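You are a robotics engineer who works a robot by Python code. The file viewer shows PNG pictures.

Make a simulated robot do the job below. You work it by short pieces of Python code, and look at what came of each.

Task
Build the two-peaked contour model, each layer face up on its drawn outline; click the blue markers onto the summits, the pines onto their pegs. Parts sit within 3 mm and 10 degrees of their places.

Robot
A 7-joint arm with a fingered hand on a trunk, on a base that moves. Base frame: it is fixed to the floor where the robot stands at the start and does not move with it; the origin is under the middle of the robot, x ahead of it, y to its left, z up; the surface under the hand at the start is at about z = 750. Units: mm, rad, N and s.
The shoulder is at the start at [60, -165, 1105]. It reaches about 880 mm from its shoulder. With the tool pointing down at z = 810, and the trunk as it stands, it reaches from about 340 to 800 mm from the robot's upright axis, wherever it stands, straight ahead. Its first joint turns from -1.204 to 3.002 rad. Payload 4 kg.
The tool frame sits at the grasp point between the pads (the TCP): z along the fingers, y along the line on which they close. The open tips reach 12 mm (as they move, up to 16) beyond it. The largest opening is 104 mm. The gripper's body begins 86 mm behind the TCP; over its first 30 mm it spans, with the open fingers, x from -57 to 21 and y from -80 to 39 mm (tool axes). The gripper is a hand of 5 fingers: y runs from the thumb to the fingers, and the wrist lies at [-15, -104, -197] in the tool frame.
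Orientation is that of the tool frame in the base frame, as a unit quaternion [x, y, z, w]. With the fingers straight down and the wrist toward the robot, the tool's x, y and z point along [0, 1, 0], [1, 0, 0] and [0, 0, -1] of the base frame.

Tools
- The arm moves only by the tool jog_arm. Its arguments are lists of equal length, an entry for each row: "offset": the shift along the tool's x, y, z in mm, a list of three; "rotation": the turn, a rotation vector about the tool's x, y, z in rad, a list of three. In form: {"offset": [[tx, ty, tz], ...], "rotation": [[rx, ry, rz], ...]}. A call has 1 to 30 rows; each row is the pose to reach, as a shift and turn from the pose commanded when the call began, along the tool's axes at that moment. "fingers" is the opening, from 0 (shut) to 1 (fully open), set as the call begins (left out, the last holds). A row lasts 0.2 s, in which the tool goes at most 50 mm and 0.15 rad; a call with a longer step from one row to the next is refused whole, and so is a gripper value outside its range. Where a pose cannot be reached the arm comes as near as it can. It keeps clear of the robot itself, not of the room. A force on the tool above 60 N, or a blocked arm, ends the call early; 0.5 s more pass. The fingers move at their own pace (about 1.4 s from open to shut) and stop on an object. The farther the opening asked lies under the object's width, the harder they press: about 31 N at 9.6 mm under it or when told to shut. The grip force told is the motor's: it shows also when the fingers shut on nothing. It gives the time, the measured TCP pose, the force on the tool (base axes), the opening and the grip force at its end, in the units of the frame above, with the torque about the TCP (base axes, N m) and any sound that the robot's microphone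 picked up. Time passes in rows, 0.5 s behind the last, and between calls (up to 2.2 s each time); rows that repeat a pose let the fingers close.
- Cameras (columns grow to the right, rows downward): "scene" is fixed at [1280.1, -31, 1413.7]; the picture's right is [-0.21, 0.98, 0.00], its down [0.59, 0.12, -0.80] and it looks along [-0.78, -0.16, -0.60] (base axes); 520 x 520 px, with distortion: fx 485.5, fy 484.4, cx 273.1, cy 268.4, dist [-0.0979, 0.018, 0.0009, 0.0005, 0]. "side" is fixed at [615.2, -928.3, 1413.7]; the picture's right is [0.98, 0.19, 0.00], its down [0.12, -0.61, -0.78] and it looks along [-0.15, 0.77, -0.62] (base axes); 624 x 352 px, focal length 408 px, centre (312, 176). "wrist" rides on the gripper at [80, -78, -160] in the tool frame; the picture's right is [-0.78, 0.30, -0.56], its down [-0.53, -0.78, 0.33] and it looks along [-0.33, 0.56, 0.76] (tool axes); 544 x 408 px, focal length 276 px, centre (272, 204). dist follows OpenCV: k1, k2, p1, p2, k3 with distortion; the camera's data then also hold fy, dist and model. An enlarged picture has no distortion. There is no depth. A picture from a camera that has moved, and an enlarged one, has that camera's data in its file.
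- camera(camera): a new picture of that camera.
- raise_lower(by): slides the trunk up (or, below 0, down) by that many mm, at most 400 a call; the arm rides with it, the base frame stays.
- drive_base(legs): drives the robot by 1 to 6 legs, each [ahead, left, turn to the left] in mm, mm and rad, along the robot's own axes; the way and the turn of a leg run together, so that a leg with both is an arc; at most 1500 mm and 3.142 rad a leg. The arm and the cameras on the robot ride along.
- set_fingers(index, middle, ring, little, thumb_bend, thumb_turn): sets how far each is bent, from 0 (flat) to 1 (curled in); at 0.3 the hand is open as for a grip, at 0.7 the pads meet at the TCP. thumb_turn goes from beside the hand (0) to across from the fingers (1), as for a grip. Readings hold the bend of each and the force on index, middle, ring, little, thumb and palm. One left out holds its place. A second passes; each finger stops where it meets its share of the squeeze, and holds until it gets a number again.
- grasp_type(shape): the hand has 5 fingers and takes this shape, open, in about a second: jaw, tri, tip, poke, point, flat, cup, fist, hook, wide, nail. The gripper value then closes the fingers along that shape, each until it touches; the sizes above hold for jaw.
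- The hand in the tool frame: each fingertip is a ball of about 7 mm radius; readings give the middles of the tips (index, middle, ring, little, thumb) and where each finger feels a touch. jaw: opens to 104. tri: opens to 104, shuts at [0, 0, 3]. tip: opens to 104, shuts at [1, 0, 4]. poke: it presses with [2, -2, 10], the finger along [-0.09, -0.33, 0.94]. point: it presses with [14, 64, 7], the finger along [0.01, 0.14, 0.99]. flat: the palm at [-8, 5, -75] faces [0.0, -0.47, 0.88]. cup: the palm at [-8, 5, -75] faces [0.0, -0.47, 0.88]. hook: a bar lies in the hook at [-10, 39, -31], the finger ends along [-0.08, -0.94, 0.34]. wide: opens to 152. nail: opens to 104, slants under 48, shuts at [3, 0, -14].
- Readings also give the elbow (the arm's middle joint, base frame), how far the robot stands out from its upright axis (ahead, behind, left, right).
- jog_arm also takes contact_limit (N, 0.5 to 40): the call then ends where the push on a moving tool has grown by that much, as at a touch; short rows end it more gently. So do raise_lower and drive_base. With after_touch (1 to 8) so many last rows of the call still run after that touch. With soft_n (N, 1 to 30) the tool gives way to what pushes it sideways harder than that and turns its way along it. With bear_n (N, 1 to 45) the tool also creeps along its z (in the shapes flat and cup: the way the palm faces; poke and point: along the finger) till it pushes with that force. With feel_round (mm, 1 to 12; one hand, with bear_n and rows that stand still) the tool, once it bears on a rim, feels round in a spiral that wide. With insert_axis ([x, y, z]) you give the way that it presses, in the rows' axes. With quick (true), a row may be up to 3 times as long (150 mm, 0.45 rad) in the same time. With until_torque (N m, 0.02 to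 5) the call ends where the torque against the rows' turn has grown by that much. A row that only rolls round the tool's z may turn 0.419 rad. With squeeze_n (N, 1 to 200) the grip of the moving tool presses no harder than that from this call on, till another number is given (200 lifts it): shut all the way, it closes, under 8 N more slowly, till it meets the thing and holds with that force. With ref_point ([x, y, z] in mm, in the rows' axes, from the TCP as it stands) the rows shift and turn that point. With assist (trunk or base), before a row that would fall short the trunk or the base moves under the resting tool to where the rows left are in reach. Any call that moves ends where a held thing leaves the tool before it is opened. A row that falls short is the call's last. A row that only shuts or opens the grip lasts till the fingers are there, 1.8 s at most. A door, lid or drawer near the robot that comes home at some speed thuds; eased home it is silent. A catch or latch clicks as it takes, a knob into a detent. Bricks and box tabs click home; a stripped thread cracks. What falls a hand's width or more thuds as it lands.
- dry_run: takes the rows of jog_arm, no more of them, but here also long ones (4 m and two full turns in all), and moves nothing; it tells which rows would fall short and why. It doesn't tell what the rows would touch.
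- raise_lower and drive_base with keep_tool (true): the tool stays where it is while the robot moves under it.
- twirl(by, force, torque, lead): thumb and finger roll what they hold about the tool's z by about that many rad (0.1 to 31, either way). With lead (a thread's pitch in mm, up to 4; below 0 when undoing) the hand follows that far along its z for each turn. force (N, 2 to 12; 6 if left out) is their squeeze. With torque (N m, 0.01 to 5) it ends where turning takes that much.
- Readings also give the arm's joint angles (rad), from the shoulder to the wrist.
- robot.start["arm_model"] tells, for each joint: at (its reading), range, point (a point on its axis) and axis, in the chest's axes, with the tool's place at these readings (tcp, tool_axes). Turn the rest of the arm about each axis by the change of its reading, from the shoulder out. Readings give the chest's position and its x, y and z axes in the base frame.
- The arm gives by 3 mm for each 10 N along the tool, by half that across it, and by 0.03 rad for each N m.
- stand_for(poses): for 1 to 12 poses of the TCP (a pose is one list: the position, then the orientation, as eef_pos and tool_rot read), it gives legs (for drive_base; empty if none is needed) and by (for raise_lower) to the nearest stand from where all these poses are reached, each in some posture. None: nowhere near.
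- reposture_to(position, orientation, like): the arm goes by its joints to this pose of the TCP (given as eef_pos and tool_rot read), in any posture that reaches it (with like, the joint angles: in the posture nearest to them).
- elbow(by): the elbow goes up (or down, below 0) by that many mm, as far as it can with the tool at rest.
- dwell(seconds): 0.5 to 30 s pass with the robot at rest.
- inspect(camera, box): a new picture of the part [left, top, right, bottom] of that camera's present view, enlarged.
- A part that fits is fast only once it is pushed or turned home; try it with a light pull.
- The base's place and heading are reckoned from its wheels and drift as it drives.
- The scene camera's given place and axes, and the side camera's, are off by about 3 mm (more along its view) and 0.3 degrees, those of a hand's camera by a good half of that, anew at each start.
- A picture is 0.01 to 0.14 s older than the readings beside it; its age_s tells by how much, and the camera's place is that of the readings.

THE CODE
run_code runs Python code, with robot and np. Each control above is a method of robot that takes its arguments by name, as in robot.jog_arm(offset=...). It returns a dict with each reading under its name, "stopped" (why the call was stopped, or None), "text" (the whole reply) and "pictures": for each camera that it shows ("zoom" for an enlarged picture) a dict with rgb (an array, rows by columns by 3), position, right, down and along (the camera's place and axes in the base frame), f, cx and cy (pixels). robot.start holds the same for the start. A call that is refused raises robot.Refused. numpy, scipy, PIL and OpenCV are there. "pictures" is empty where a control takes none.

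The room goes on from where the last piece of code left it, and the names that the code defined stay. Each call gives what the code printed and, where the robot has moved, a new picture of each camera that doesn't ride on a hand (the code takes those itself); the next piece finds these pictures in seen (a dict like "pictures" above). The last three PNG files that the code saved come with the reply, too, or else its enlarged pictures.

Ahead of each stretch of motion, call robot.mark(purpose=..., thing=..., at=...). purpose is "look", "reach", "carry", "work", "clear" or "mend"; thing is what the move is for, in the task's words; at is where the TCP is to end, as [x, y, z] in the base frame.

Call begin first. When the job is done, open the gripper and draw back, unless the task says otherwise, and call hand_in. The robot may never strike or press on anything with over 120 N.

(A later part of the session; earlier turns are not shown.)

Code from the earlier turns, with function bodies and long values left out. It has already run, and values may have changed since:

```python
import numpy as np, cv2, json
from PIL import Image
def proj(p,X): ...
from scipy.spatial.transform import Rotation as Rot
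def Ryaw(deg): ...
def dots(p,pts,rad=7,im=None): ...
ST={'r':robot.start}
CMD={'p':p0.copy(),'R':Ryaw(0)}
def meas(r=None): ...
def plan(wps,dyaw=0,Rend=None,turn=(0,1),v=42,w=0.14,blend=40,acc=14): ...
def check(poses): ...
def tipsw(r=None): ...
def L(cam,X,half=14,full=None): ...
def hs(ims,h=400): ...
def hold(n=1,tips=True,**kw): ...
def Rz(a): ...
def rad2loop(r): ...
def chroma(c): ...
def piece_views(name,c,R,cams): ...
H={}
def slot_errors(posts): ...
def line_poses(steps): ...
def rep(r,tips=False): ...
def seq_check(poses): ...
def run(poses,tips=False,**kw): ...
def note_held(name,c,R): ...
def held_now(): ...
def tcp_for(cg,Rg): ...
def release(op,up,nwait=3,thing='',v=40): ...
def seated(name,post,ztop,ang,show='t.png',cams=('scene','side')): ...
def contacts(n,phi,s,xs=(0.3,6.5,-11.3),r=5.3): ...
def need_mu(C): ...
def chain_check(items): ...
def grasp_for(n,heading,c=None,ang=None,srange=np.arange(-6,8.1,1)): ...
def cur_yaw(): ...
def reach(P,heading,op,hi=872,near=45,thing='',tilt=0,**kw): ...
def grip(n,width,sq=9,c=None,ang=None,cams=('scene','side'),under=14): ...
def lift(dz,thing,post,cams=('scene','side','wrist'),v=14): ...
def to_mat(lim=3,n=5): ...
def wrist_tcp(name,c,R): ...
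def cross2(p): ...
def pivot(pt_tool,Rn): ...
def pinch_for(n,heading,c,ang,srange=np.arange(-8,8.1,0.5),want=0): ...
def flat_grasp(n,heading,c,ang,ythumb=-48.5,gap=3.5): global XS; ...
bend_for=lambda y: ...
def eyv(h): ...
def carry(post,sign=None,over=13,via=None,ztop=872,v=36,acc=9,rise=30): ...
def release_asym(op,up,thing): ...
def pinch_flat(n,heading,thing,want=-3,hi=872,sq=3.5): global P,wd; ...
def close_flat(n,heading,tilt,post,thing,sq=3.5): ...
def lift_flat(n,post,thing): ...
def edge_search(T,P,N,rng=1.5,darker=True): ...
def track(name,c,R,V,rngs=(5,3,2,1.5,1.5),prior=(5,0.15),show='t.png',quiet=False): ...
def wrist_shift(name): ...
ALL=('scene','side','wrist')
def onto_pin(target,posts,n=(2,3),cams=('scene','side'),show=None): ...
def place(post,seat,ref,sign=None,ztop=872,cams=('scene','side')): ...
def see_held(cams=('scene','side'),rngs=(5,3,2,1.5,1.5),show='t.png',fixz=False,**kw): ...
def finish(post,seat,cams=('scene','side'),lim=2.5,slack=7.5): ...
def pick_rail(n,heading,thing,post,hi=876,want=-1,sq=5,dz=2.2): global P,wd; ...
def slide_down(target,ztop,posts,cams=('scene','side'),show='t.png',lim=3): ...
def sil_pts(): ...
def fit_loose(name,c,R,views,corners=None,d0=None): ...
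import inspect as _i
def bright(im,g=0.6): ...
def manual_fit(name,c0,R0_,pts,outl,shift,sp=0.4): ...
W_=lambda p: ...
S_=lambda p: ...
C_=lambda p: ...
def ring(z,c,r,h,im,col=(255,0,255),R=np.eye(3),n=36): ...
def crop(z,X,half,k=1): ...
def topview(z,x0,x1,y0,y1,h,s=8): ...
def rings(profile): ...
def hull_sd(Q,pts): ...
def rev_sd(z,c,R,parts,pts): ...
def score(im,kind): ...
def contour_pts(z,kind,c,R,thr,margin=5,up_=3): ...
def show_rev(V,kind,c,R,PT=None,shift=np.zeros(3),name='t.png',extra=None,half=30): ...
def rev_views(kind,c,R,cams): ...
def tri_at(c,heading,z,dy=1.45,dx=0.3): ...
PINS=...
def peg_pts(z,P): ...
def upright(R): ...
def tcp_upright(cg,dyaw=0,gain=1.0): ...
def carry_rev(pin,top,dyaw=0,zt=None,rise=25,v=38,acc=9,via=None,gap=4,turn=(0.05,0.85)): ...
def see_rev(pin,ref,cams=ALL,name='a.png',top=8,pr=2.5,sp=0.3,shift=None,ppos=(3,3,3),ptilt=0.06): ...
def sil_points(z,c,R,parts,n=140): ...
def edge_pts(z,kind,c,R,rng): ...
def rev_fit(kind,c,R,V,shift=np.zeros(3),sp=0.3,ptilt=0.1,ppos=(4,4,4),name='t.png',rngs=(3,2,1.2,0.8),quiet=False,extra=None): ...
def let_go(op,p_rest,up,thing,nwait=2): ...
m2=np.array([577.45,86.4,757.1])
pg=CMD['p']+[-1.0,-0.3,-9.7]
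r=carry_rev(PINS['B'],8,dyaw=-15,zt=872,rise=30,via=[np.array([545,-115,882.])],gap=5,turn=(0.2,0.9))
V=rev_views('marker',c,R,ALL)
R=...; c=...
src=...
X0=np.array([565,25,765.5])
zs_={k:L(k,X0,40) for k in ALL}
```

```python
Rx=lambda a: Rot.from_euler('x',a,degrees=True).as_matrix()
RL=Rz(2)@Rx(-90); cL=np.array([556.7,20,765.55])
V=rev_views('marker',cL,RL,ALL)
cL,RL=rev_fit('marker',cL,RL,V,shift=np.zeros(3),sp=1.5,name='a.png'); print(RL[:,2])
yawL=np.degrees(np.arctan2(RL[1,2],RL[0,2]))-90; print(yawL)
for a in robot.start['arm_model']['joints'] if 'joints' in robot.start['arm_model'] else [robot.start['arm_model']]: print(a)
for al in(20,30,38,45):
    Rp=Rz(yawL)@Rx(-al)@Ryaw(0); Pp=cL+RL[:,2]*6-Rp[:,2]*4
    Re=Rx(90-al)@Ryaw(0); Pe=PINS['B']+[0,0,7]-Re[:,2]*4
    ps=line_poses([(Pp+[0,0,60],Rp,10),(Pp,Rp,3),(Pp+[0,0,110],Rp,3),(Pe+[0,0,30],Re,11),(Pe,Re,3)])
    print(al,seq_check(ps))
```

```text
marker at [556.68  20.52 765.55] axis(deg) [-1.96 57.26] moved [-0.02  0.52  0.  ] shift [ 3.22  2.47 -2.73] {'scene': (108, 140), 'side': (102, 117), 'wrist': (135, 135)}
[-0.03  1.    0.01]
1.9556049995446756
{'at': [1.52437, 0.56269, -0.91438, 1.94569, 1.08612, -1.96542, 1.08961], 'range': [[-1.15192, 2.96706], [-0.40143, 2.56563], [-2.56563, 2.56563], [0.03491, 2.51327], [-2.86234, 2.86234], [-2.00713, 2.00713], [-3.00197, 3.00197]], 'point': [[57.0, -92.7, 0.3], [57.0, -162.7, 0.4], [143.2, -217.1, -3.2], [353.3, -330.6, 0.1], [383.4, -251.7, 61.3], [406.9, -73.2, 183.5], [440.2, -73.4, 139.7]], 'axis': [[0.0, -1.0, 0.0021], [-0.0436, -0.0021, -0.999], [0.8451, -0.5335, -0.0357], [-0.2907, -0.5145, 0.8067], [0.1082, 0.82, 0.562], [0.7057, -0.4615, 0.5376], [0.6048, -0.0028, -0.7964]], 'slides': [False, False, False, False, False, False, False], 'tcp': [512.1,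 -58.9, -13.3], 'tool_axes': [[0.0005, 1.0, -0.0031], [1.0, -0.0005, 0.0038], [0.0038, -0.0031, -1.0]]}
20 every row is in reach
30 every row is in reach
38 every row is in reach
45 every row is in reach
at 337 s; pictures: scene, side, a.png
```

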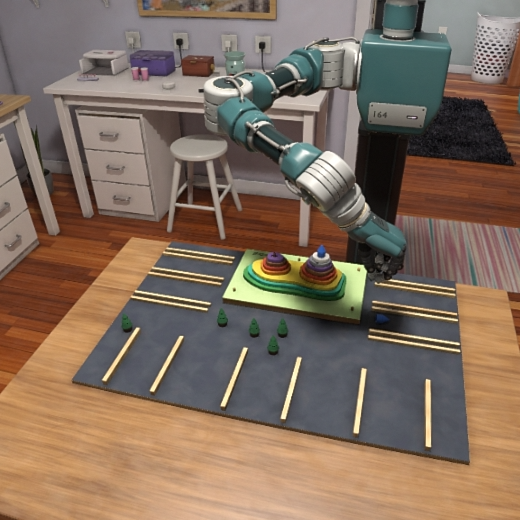

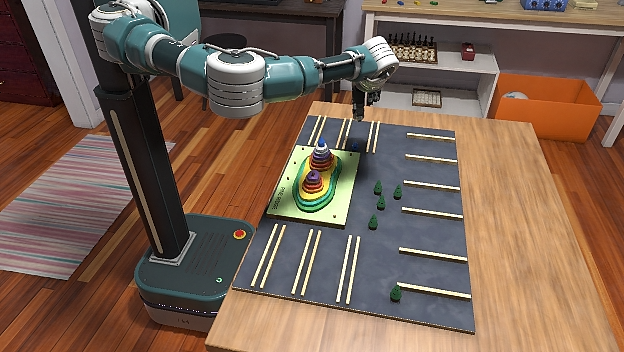

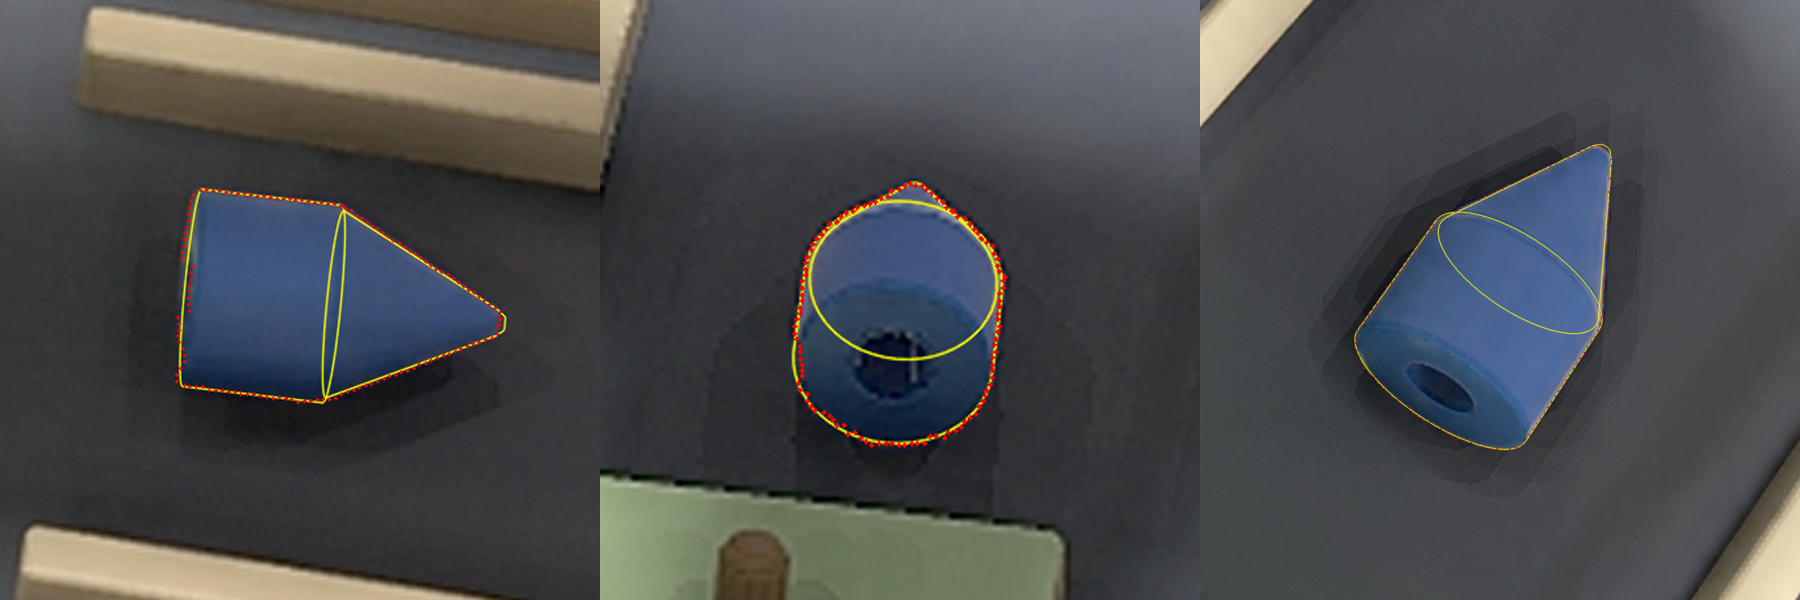

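```python
al=38
Rp=Rz(yawL)@Rx(-al)@Ryaw(0); pin_tool=np.array([0.7,0,3.5])
Pp=cL+RL[:,2]*5.5-Rp@pin_tool+[-0.7,0,0]
robot.mark(purpose='mend',thing='fallen blue marker',at=Pp.round().tolist())
r=rep(robot.grasp_type(shape='tip'),True)
ps=plan([Pp+[0,0,50],Pp+[0,0,20]],dyaw=yawL-cur_yaw(),Rend=Rp,turn=(0,0.8),blend=20,w=0.146,v=30,acc=9)
ck=check(ps); print(ck,len(ps)); assert 'every row' in ck
r=run(ps,fingers=25/104,tips=True)
V=rev_views('marker',cL,RL,ALL)
c,R=rev_fit('marker',cL,RL,V,sp=3,ppos=(0.2,0.2,0.2),ptilt=0.005,name=None)
T2=np.array([r['fingertips'][i] for i in (0,4)])
tc=CMD['p']+T2@CMD['R'].T; print(tc-cL)
ims=[dots(L(cam,cL+[0,6,15],36),tc,7.3) for cam in('scene','side')]+[V['wrist']['rgb']]
Image.fromarray(hs([bright(i,0.7) for i in ims],600)).save('a.png')
```

```text
t 337.8 pos [558.    6.  876.5] yaw 101.48 zax [-0.19, 0.79] cmd-meas [ 3.   4.9 -1.4] F [0.3, -0.7, 0.0]  T [-0.01, -0.01, 0.01] w 91.8 g 0.0 stop None
    tips [[2.8, 53.7, 4.0], [-8.8, -3.0, -46.7], [-24.9, -6.6, -59.1], [-36.2, -7.5, -64.0], [0.3, -55.7, 1.3]] ff [0.0, 0.1, 0.0, 0.0, 0.1, 0.0] touch None
every row is in reach 21
t 342.5 pos [553.3  24.6 790.4] yaw 1.77 zax [1.02, -35.52] cmd-meas [ 2.44  3.02 -1.62] F [-0.1, 0.2, 1.0]  T [0.01, -0.03, 0.0] w 24.3 g 0.1 stop None
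    tips [[0.0, 19.2, 5.4], [-8.6, -4.3, -46.7], [-25.3, -6.8, -55.5], [-35.8, -7.9, -62.7], [-0.1, -20.7, 2.6]] ff [0.0, 0.1, 0.0, 0.0, 0.1, 0.1] touch None
marker at [556.68  20.52 765.48] axis(deg) [-1.92 57.26] moved [ 0.   -0.   -0.07] shift [ 2.74  0.49 -0.28] {'scene': (32, 35), 'side': (94, 117), 'wrist': (98, 126)}
[[ 18.36   4.43  18.97]
 [-21.57   4.71  21.24]]
at 342 s; pictures: scene, side
```

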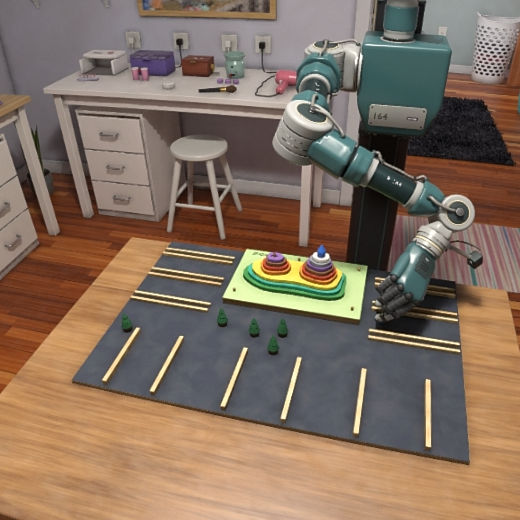

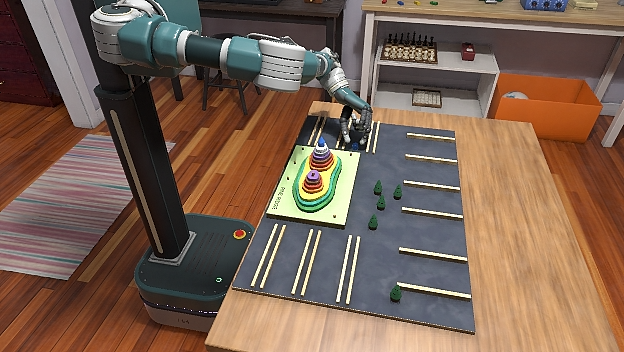

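View /workdir/runs/start0/a.png

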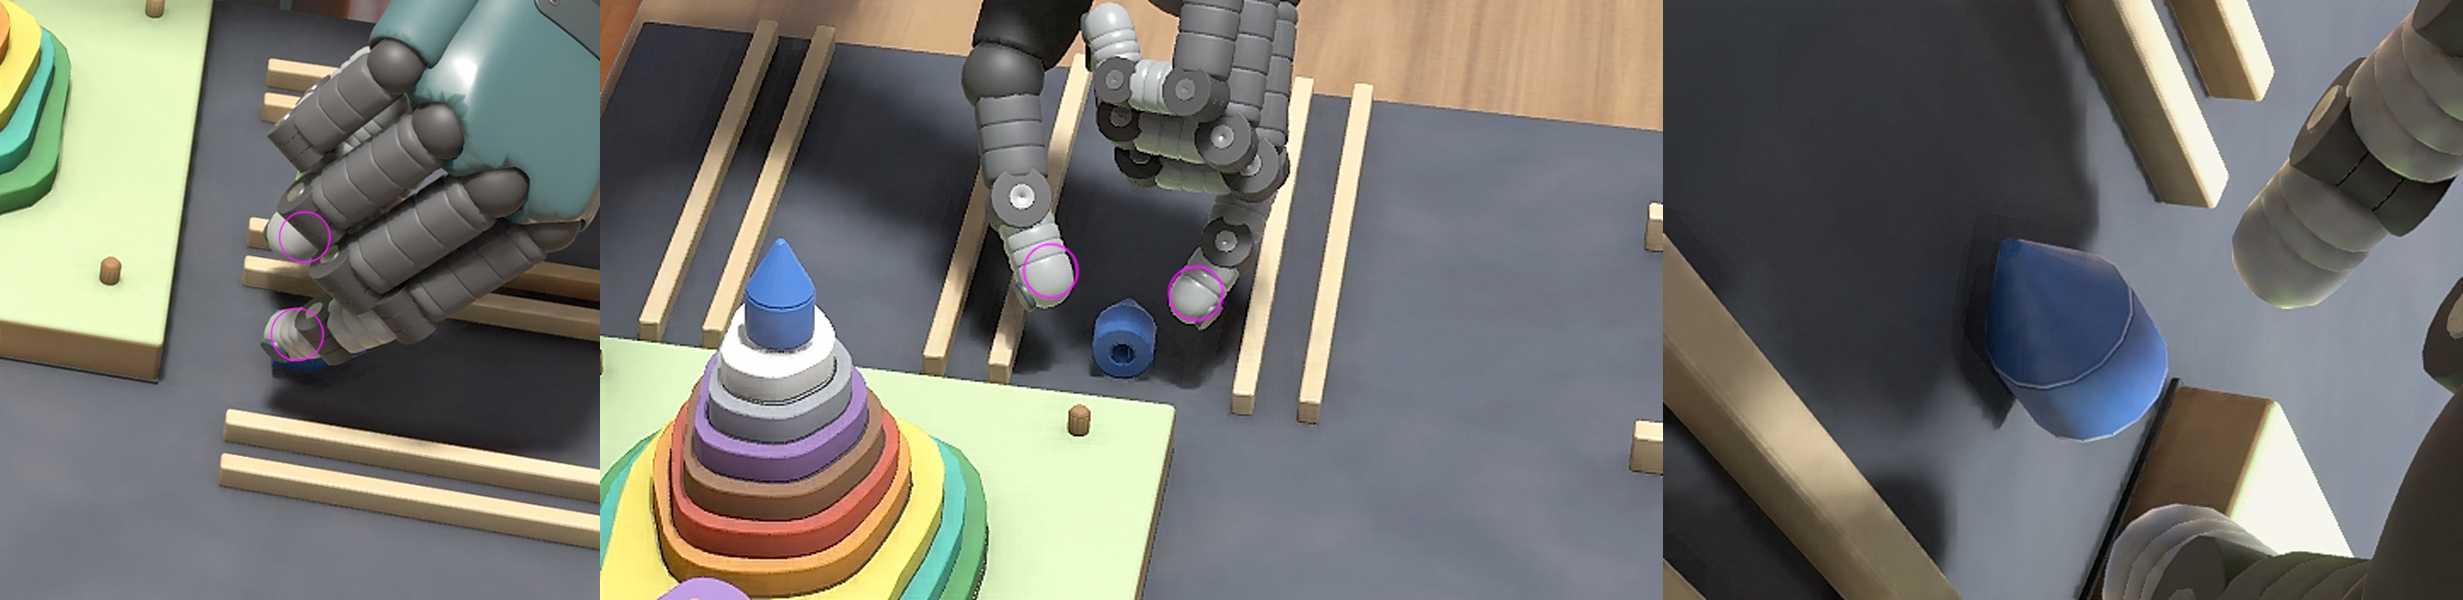

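```python
pg=CMD['p']+[1.0,3.3,0]; Rg=CMD['R']
r=run(line_poses([(pg+[0,0,-7],Rg,2),(pg+[0,0,-17],Rg,2),(pg+[0,0,-22],Rg,3)]),contact_limit=1.5,tips=True)
V=rev_views('marker',cL,RL,ALL)
c,R=rev_fit('marker',cL,RL,V,sp=3,ppos=(2,2,0.2),ptilt=0.03,name=None)
T2=np.array([r['fingertips'][i] for i in (0,4)])
tc=CMD['p']+T2@CMD['R'].T+[0,-2,1.3]; print(tc-cL)
ims=[dots(L(cam,cL+[0,6,5],36),tc,7.3)[100:-100,100:-100] for cam in('scene','side')]+[V['wrist']['rgb']]
Image.fromarray(hs([bright(i,0.7) for i in ims],500)).save('t.png')
```

```text
t 344.2 pos [554.2  26.9 773.4] yaw 1.77 zax [1.01, -35.36] cmd-meas [ 2.54  4.02 -1.  ] F [0.3, 0.2, -0.3]  T [-0.02, -0.02, 0.01] w 24.3 g 0.0 stop stopped in row 6: the force on the tool changed by as much as was asked; the commanded pose now lies on the row's line, as far along as the tool got
    tips [[0.0, 19.2, 5.4], [-8.6, -4.3, -46.7], [-25.3, -6.8, -55.5], [-35.8, -7.9, -62.7], [0.0, -20.3, 3.2]] ff [0.1, 0.0, 0.1, 0.0, 0.1, 0.1] touch None
marker at [556.63  20.17 765.61] axis(deg) [-1.55 57.27] moved [-0.05 -0.35  0.06] shift [ 0.91  1.13 -0.62] {'scene': (39, 44), 'side': (83, 115), 'wrist': (78, 106)}
[[ 19.36   5.73   3.89]
 [-20.16   5.74   5.63]]
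at 344 s; pictures: scene, side
```

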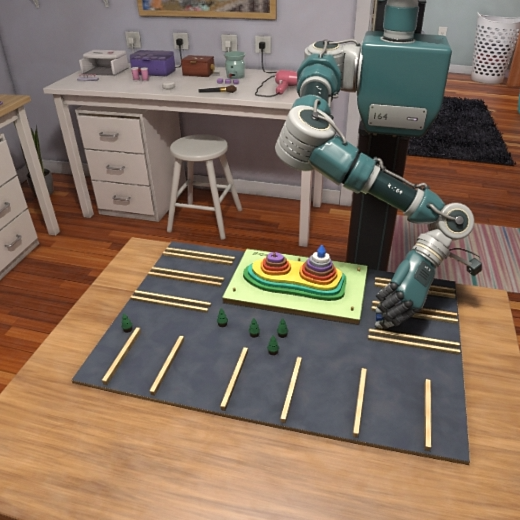

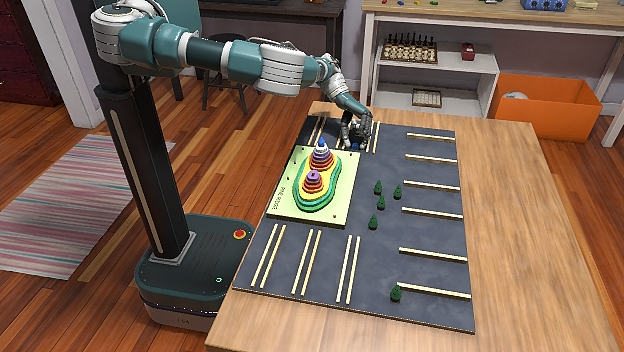

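View /workdir/runs/start0/t.png

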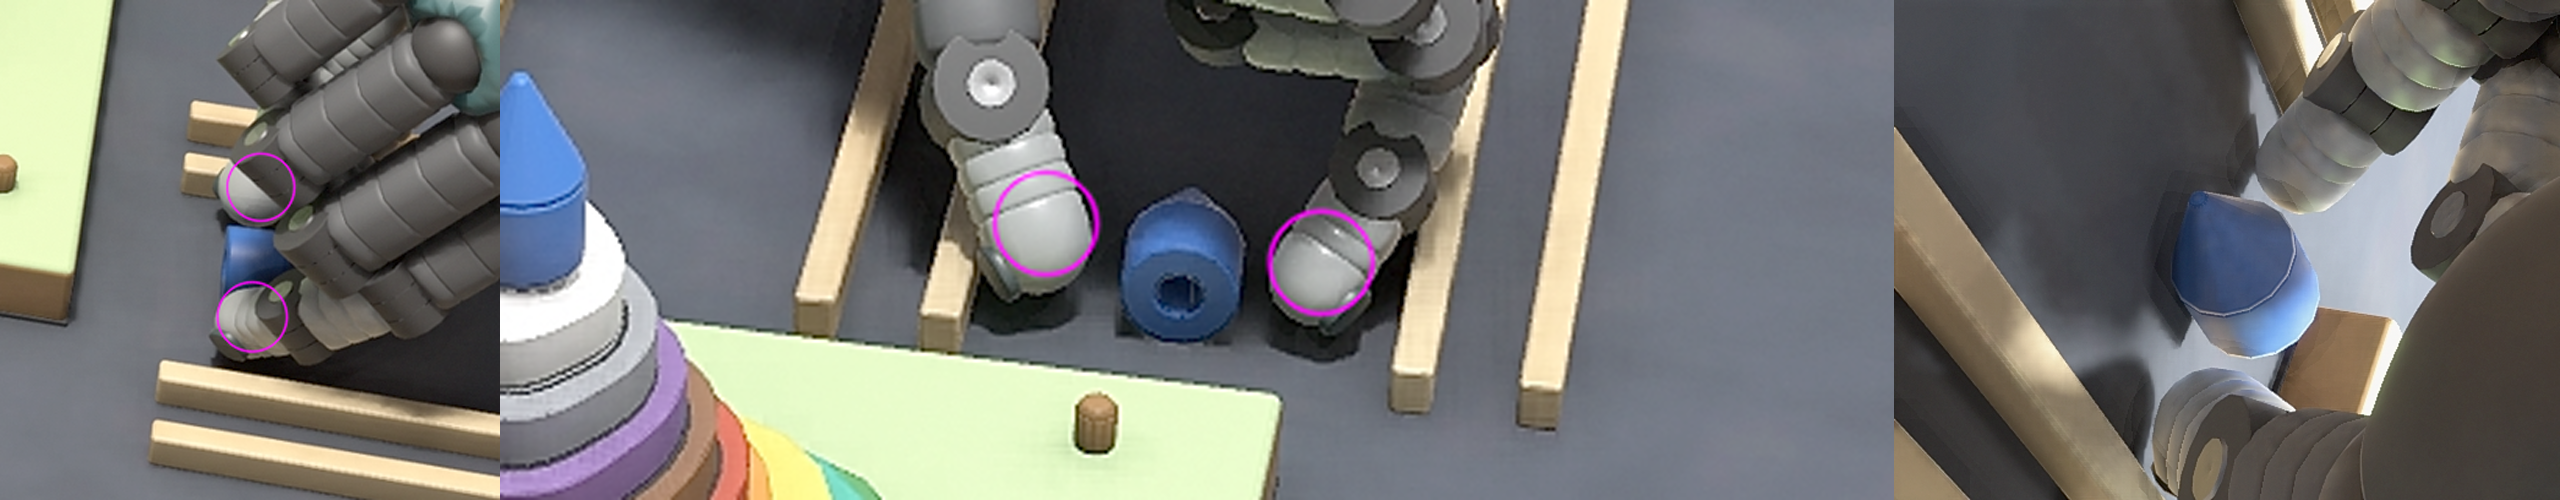

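```python
zs=L('side',cL+[0,6,5],20); zc=L('scene',cL+[0,6,5],20)
Image.fromarray(np.hstack([cv2.resize(bright(zs['rgb'],0.6)[76:276,192:432],None,fx=4,fy=4,interpolation=cv2.INTER_CUBIC),cv2.resize(bright(zc['rgb'],0.6)[160:360,160:400],None,fx=4,fy=4,interpolation=cv2.INTER_CUBIC)])).save('a.png')
Image.fromarray(cv2.resize(bright(L('wrist',cL+[0,6,0],40)['rgb'],0.6),None,fx=2,fy=2,interpolation=cv2.INTER_CUBIC)).save('b.png')
a=robot.camera(camera='scene')['pictures']['scene']['rgb']
Image.fromarray(cv2.resize(a[160:360,320:520],None,fx=4,fy=4,interpolation=cv2.INTER_CUBIC)).save('t.png')
print(ST['r']['text'])
```

```text
time_s: 344.2
eef_pos: [554.2, 26.9, 773.4]
tool_rot: [0.658, 0.679, -0.228, 0.234]
force: [0.3, 0.2, -0.3]
torque: [-0.02, -0.02, 0.01]
width: 24.3
gripper_force: 0.0
shape: tip
bend: [0.59, 0.93, 0.95, 0.96, 0.6, 1.0]
finger forces: [0.1, 0.0, 0.1, 0.0, 0.1, 0.1]
fingertips: [[0.0, 19.2, 5.4], [-8.6, -4.3, -46.7], [-25.3, -6.8, -55.5], [-35.8, -7.9, -62.7], [0.0, -20.3, 3.2]]
joint angles: [1.436, 0.033, -1.946, 1.466, 0.738, -1.719, 1.312]
elbow: [397.5, -157.0, 1063.0]
joints allow a turn about the tool's z of: [1.047, -2.443]
trunk travel left (down, up): [-610.0, 300.0]
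robot x, y, heading: [-1.5, -2.1, -0.0]
stands out: [598.0, 240.0, 240.0, 240.0]
chest position: [3.1, -0.2, 1114.6]
chest axes: [[1.0, 0.0, -0.003], [0.0, 1.0, 0.0007], [0.003, -0.0007, 1.0]]
stopped in row 6: the force on the tool changed by as much as was asked; the commanded pose now lies on the row's line, as far along as the tool got
at 344 s; pictures: a.png, b.png, t.png
```

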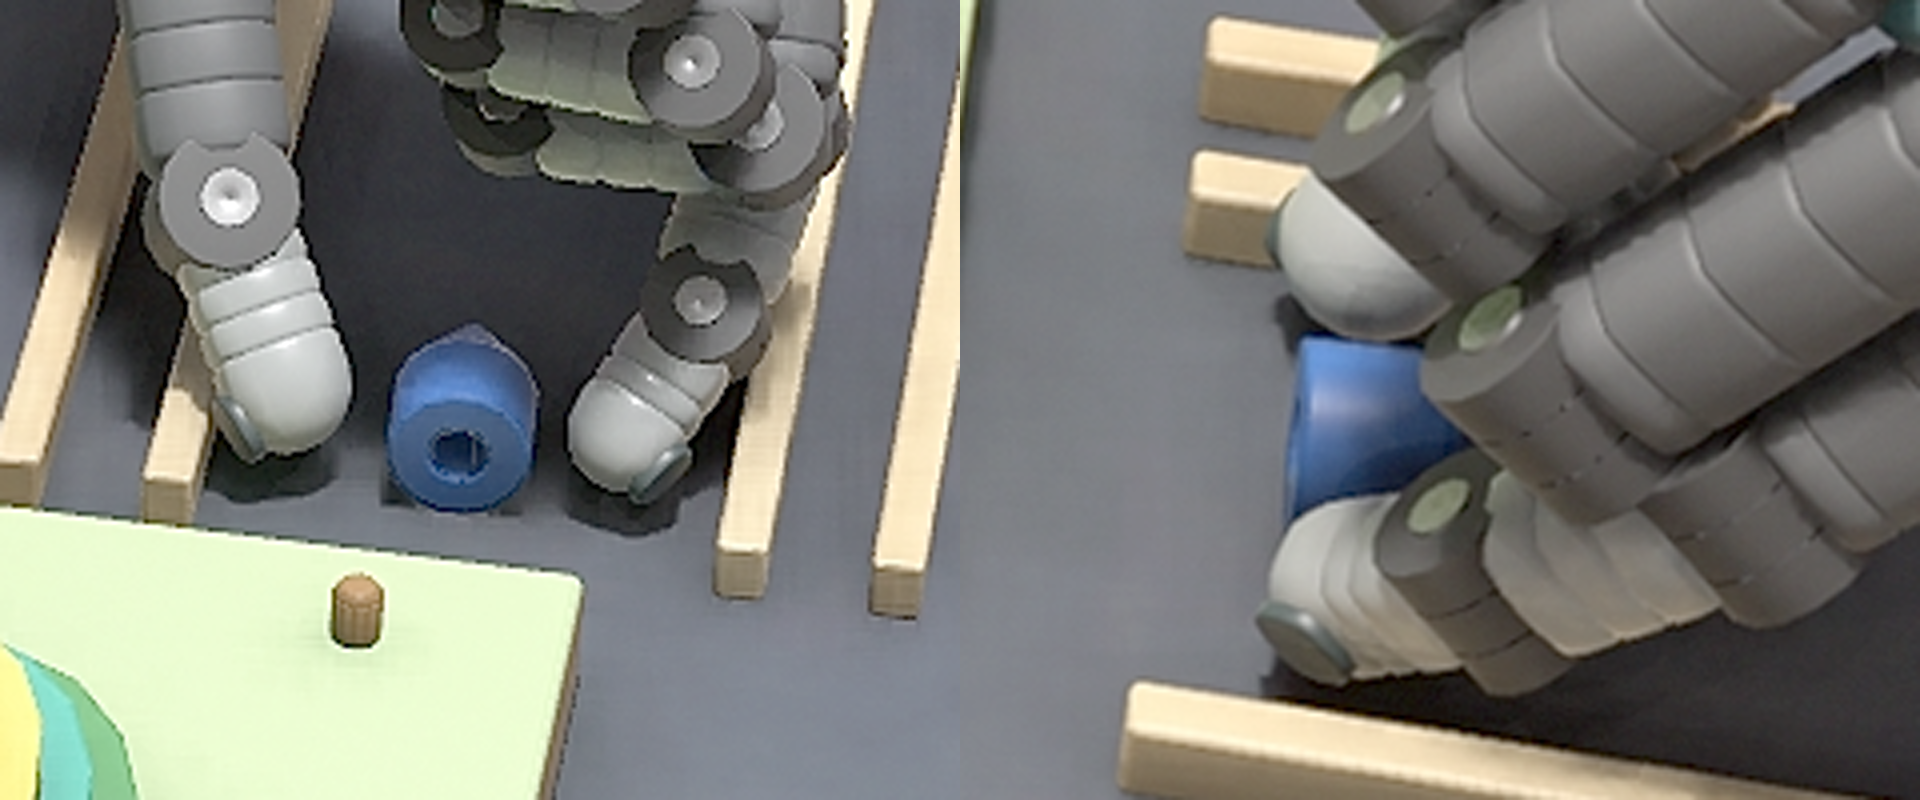

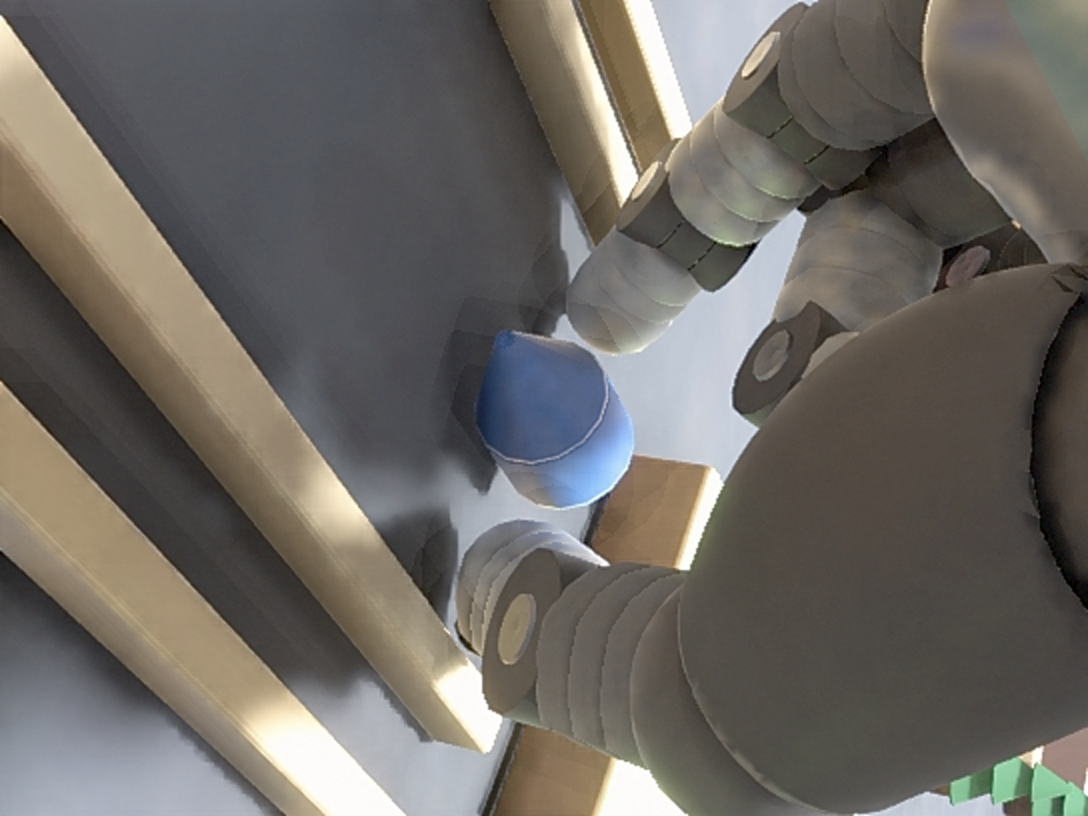

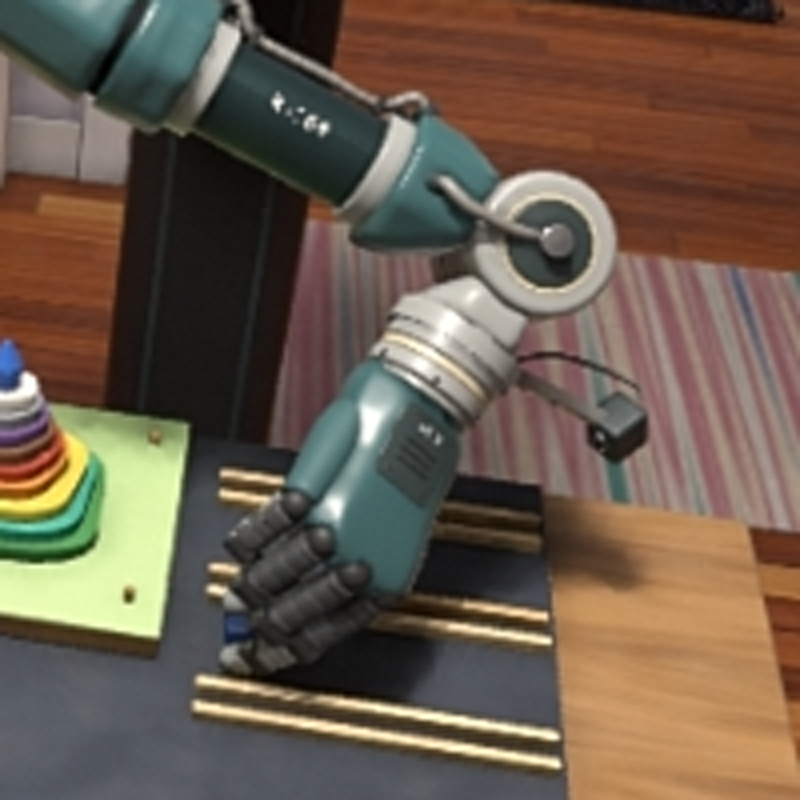

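```python
pg=CMD['p']+[1.0,0.8,0]
r=run(line_poses([(pg+[0,0,-2],Rg,1),(pg+[0,0,-4.8],Rg,2)]),contact_limit=2.5,tips=True)
def tip_views(X,half=22,name='a.png'):
    ims=[]
    for cam in ('side','scene','wrist'):
        z=L(cam,X,half); u,v=proj(z,X); hh=int(half*1.4*z['f']/((X-z['position'])@z['along']))
        ims.append(bright(z['rgb'],0.6)[max(0,int(v)-hh):int(v)+hh,max(0,int(u)-hh):int(u)+hh])
    Image.fromarray(hs(ims,620)).save(name)
tip_views(cL+[0,6,3])
```

```text
t 345.4 pos [554.7  27.9 770.4] yaw 1.77 zax [1.01, -35.36] cmd-meas [ 3.04  3.82 -1.  ] F [0.7, 0.0, 1.2]  T [0.0, -0.02, 0.01] w 28.4 g 0.1 stop stopped in row 3: the force on the tool changed by as much as was asked; the commanded pose now lies on the row's line, as far along as the tool got
    tips [[0.4, 19.9, 4.3], [-8.6, -4.3, -46.7], [-25.3, -6.8, -55.5], [-35.8, -7.9, -62.7], [0.0, -20.3, 3.2]] ff [0.3, 0.0, 0.0, 0.1, 0.4, 0.1] touch [[3.7, 20.7, 12.6], None, None, None, [3.8, -21.9, 11.2]]
at 345 s; pictures: scene, side, a.png
```

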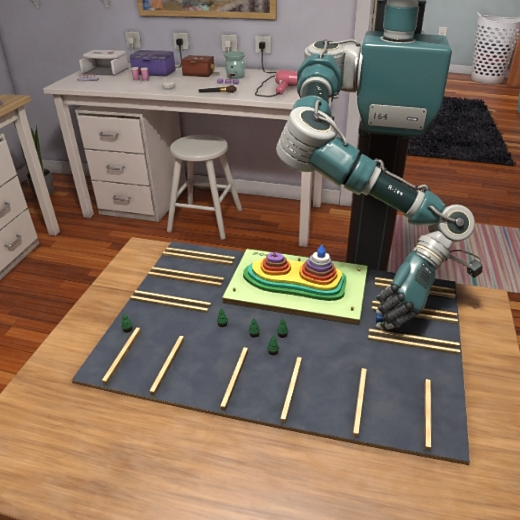

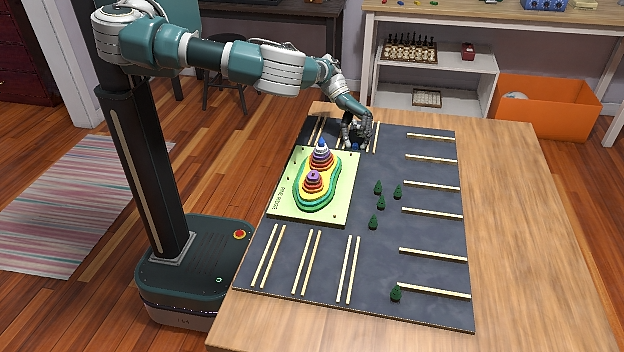

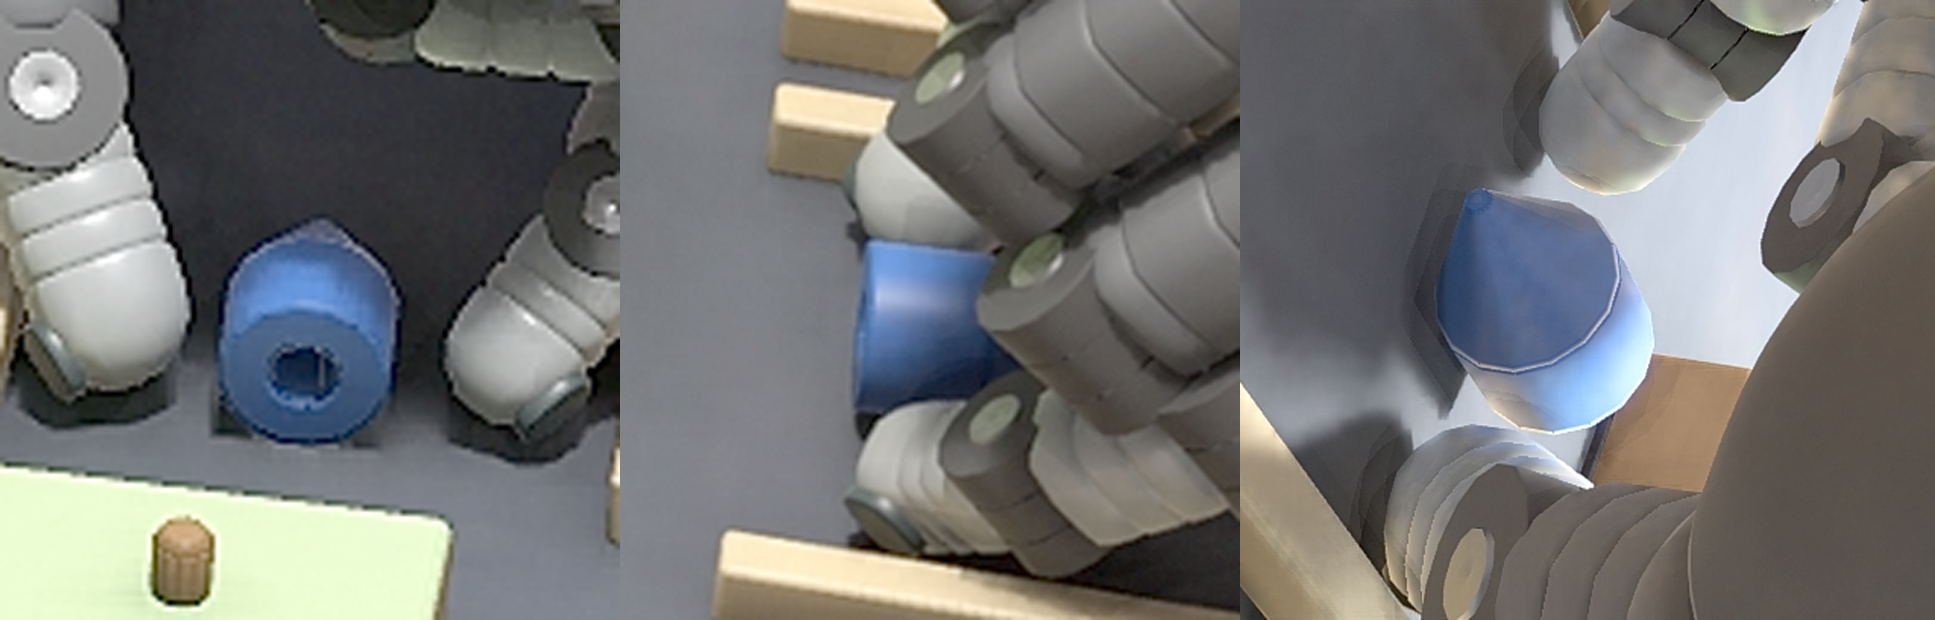

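```python
r=hold(1,fingers=0.0,squeeze_n=4)
V=rev_views('marker',cL,RL,ALL)
c,R=rev_fit('marker',cL+[0.7,0,0],RL,V,shift=np.array([2.,0.5,-0.5]),sp=1.5,ppos=(3,3,1),name=None); print(R[:,2])
tip_views(cL+[0,6,3])
p,Rm=meas(); print('tips in marker',(tipsw()[[0,4]]+[2,0.6,-0.7]-c)@R)
```

```text
t 346.1 pos [555.6  27.7 769.5] yaw 1.74 zax [1.14, -35.5] cmd-meas [ 2.14  4.02 -0.1 ] F [1.6, -0.2, 2.9] [0.49, 0.31, 1.63] T [-0.01, -0.02, 0.0] w 9.8 g 1.7 stop None
    tips [[-0.4, 15.3, 5.0], [-8.6, -4.3, -46.7], [-25.3, -6.8, -55.5], [-35.8, -7.9, -62.7], [0.2, -14.5, 3.0]] ff [2.9, 0.0, 0.0, 0.0, 1.2, 0.1] touch [[1.7, 14.8, 10.6], None, None, None, [1.6, -9.8, 6.1]]
marker at [558.19  20.29 765.73] axis(deg) [-1.1  57.28] moved [ 0.81 -0.24  0.18] shift [ 0.99  0.78 -1.63] {'scene': (39, 52), 'side': (82, 115), 'wrist': (72, 93)}
[-0.02  1.   -0.01]
tips in marker [[ 14.91   0.56   4.78]
 [-14.91  -0.61   6.15]]
at 346 s; pictures: scene, side, a.png
```

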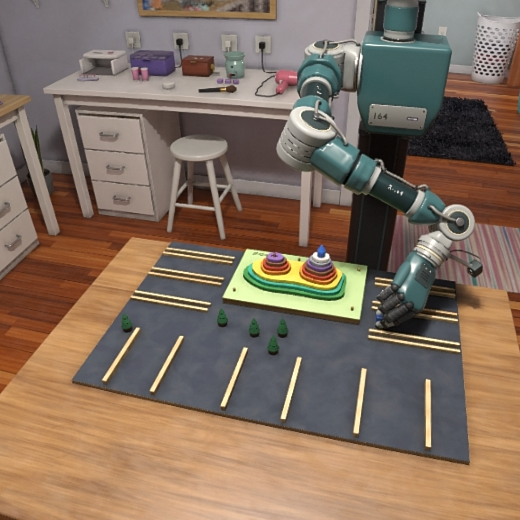

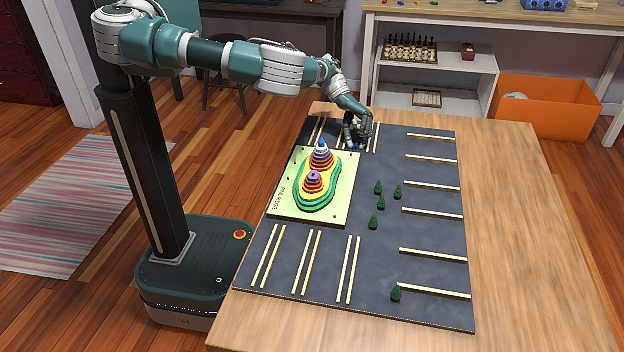

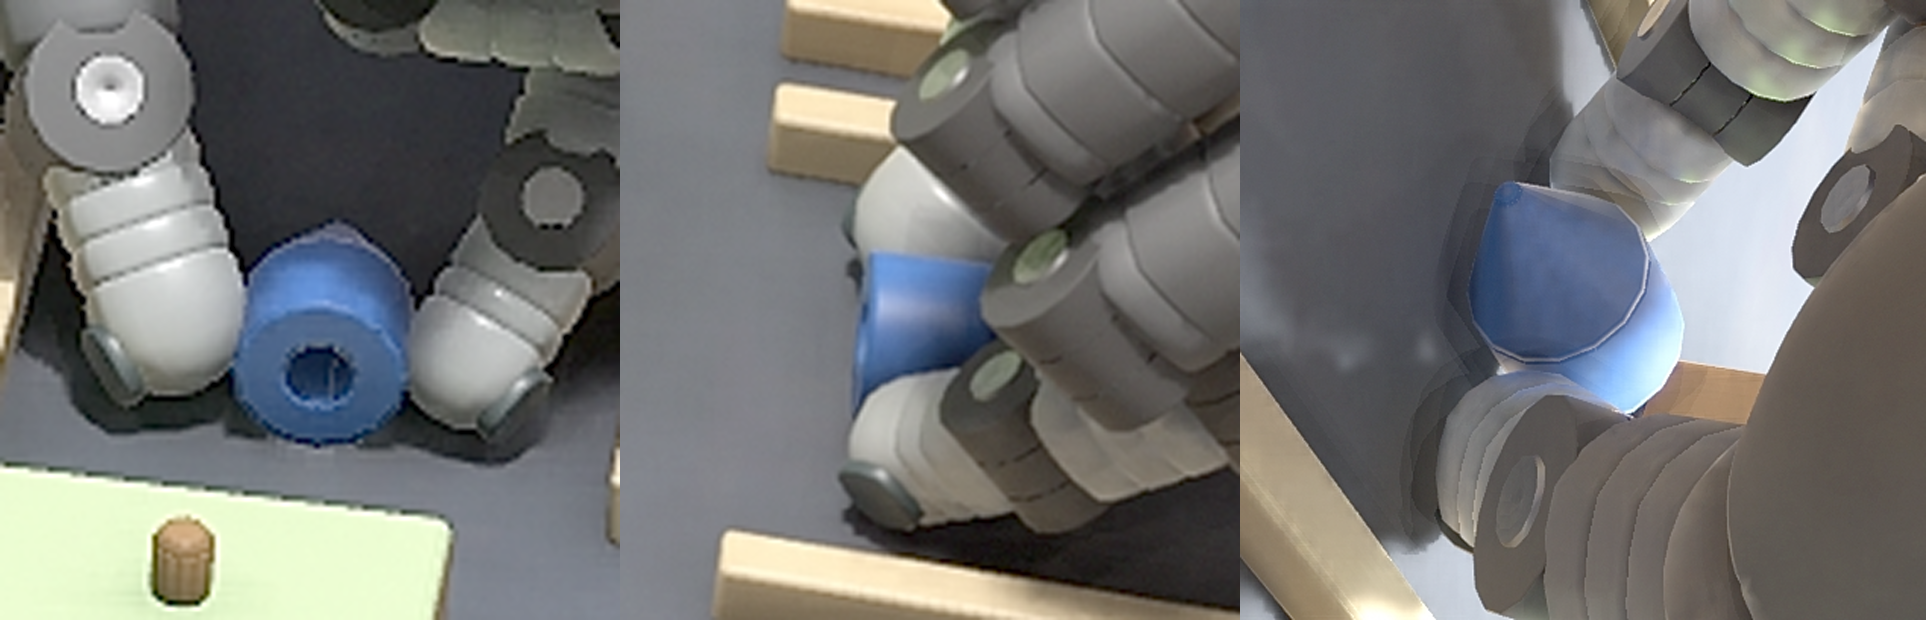

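```python
note_held('marker',c,R)
robot.mark(purpose='carry',thing='second blue marker',at=[479,-205,840])
p0=CMD['p'].copy()
r=run(line_poses([(p0+[0,0,0.5],Rg,1),(p0+[0,0,2],Rg,1),(p0+[0,0,6],Rg,1),(p0+[0,0,12],Rg,1)]),tips=True)
c,R=held_now(); V=rev_views('marker',c,R,ALL)
c,R=rev_fit('marker',c,R,V,shift=np.array([1.5,0.5,-1]),sp=1.5,name='t.png'); print(R[:,2])
tip_views(c+[0,6,3])
print('tips in marker',(tipsw()[[0,4]]+[2,0.6,-0.7]-c)@R)
```

```text
t 347.9 pos [556.2  27.6 782.5] yaw 1.72 zax [1.07, -35.44] cmd-meas [ 1.54  4.12 -1.1 ] F [-0.2, 0.2, 1.1]  T [-0.01, -0.01, 0.01] w 7.8 g 3.2 stop None
    tips [[1.3, 11.9, 4.9], [-7.9, -2.3, -53.6], [-24.7, -6.5, -59.7], [-36.0, -6.7, -66.9], [-0.3, -14.8, 3.1]] ff [3.8, 0.0, 0.0, 0.1, 3.8, 0.0] touch [[0.0, 7.7, 3.6], None, None, None, [2.6, -8.8, 4.1]]
marker at [556.66  20.08 777.34] axis(deg) [-2.19 57.24] moved [-1.53 -0.21 -0.4 ] shift [ 1.09  0.68 -0.55] {'scene': (36, 46), 'side': (85, 108), 'wrist': (85, 99)}
[-0.04  1.   -0.02]
tips in marker [[ 13.73   0.08   5.95]
 [-12.97  -2.32   5.98]]
at 348 s; pictures: scene, side, t.png, a.png
```

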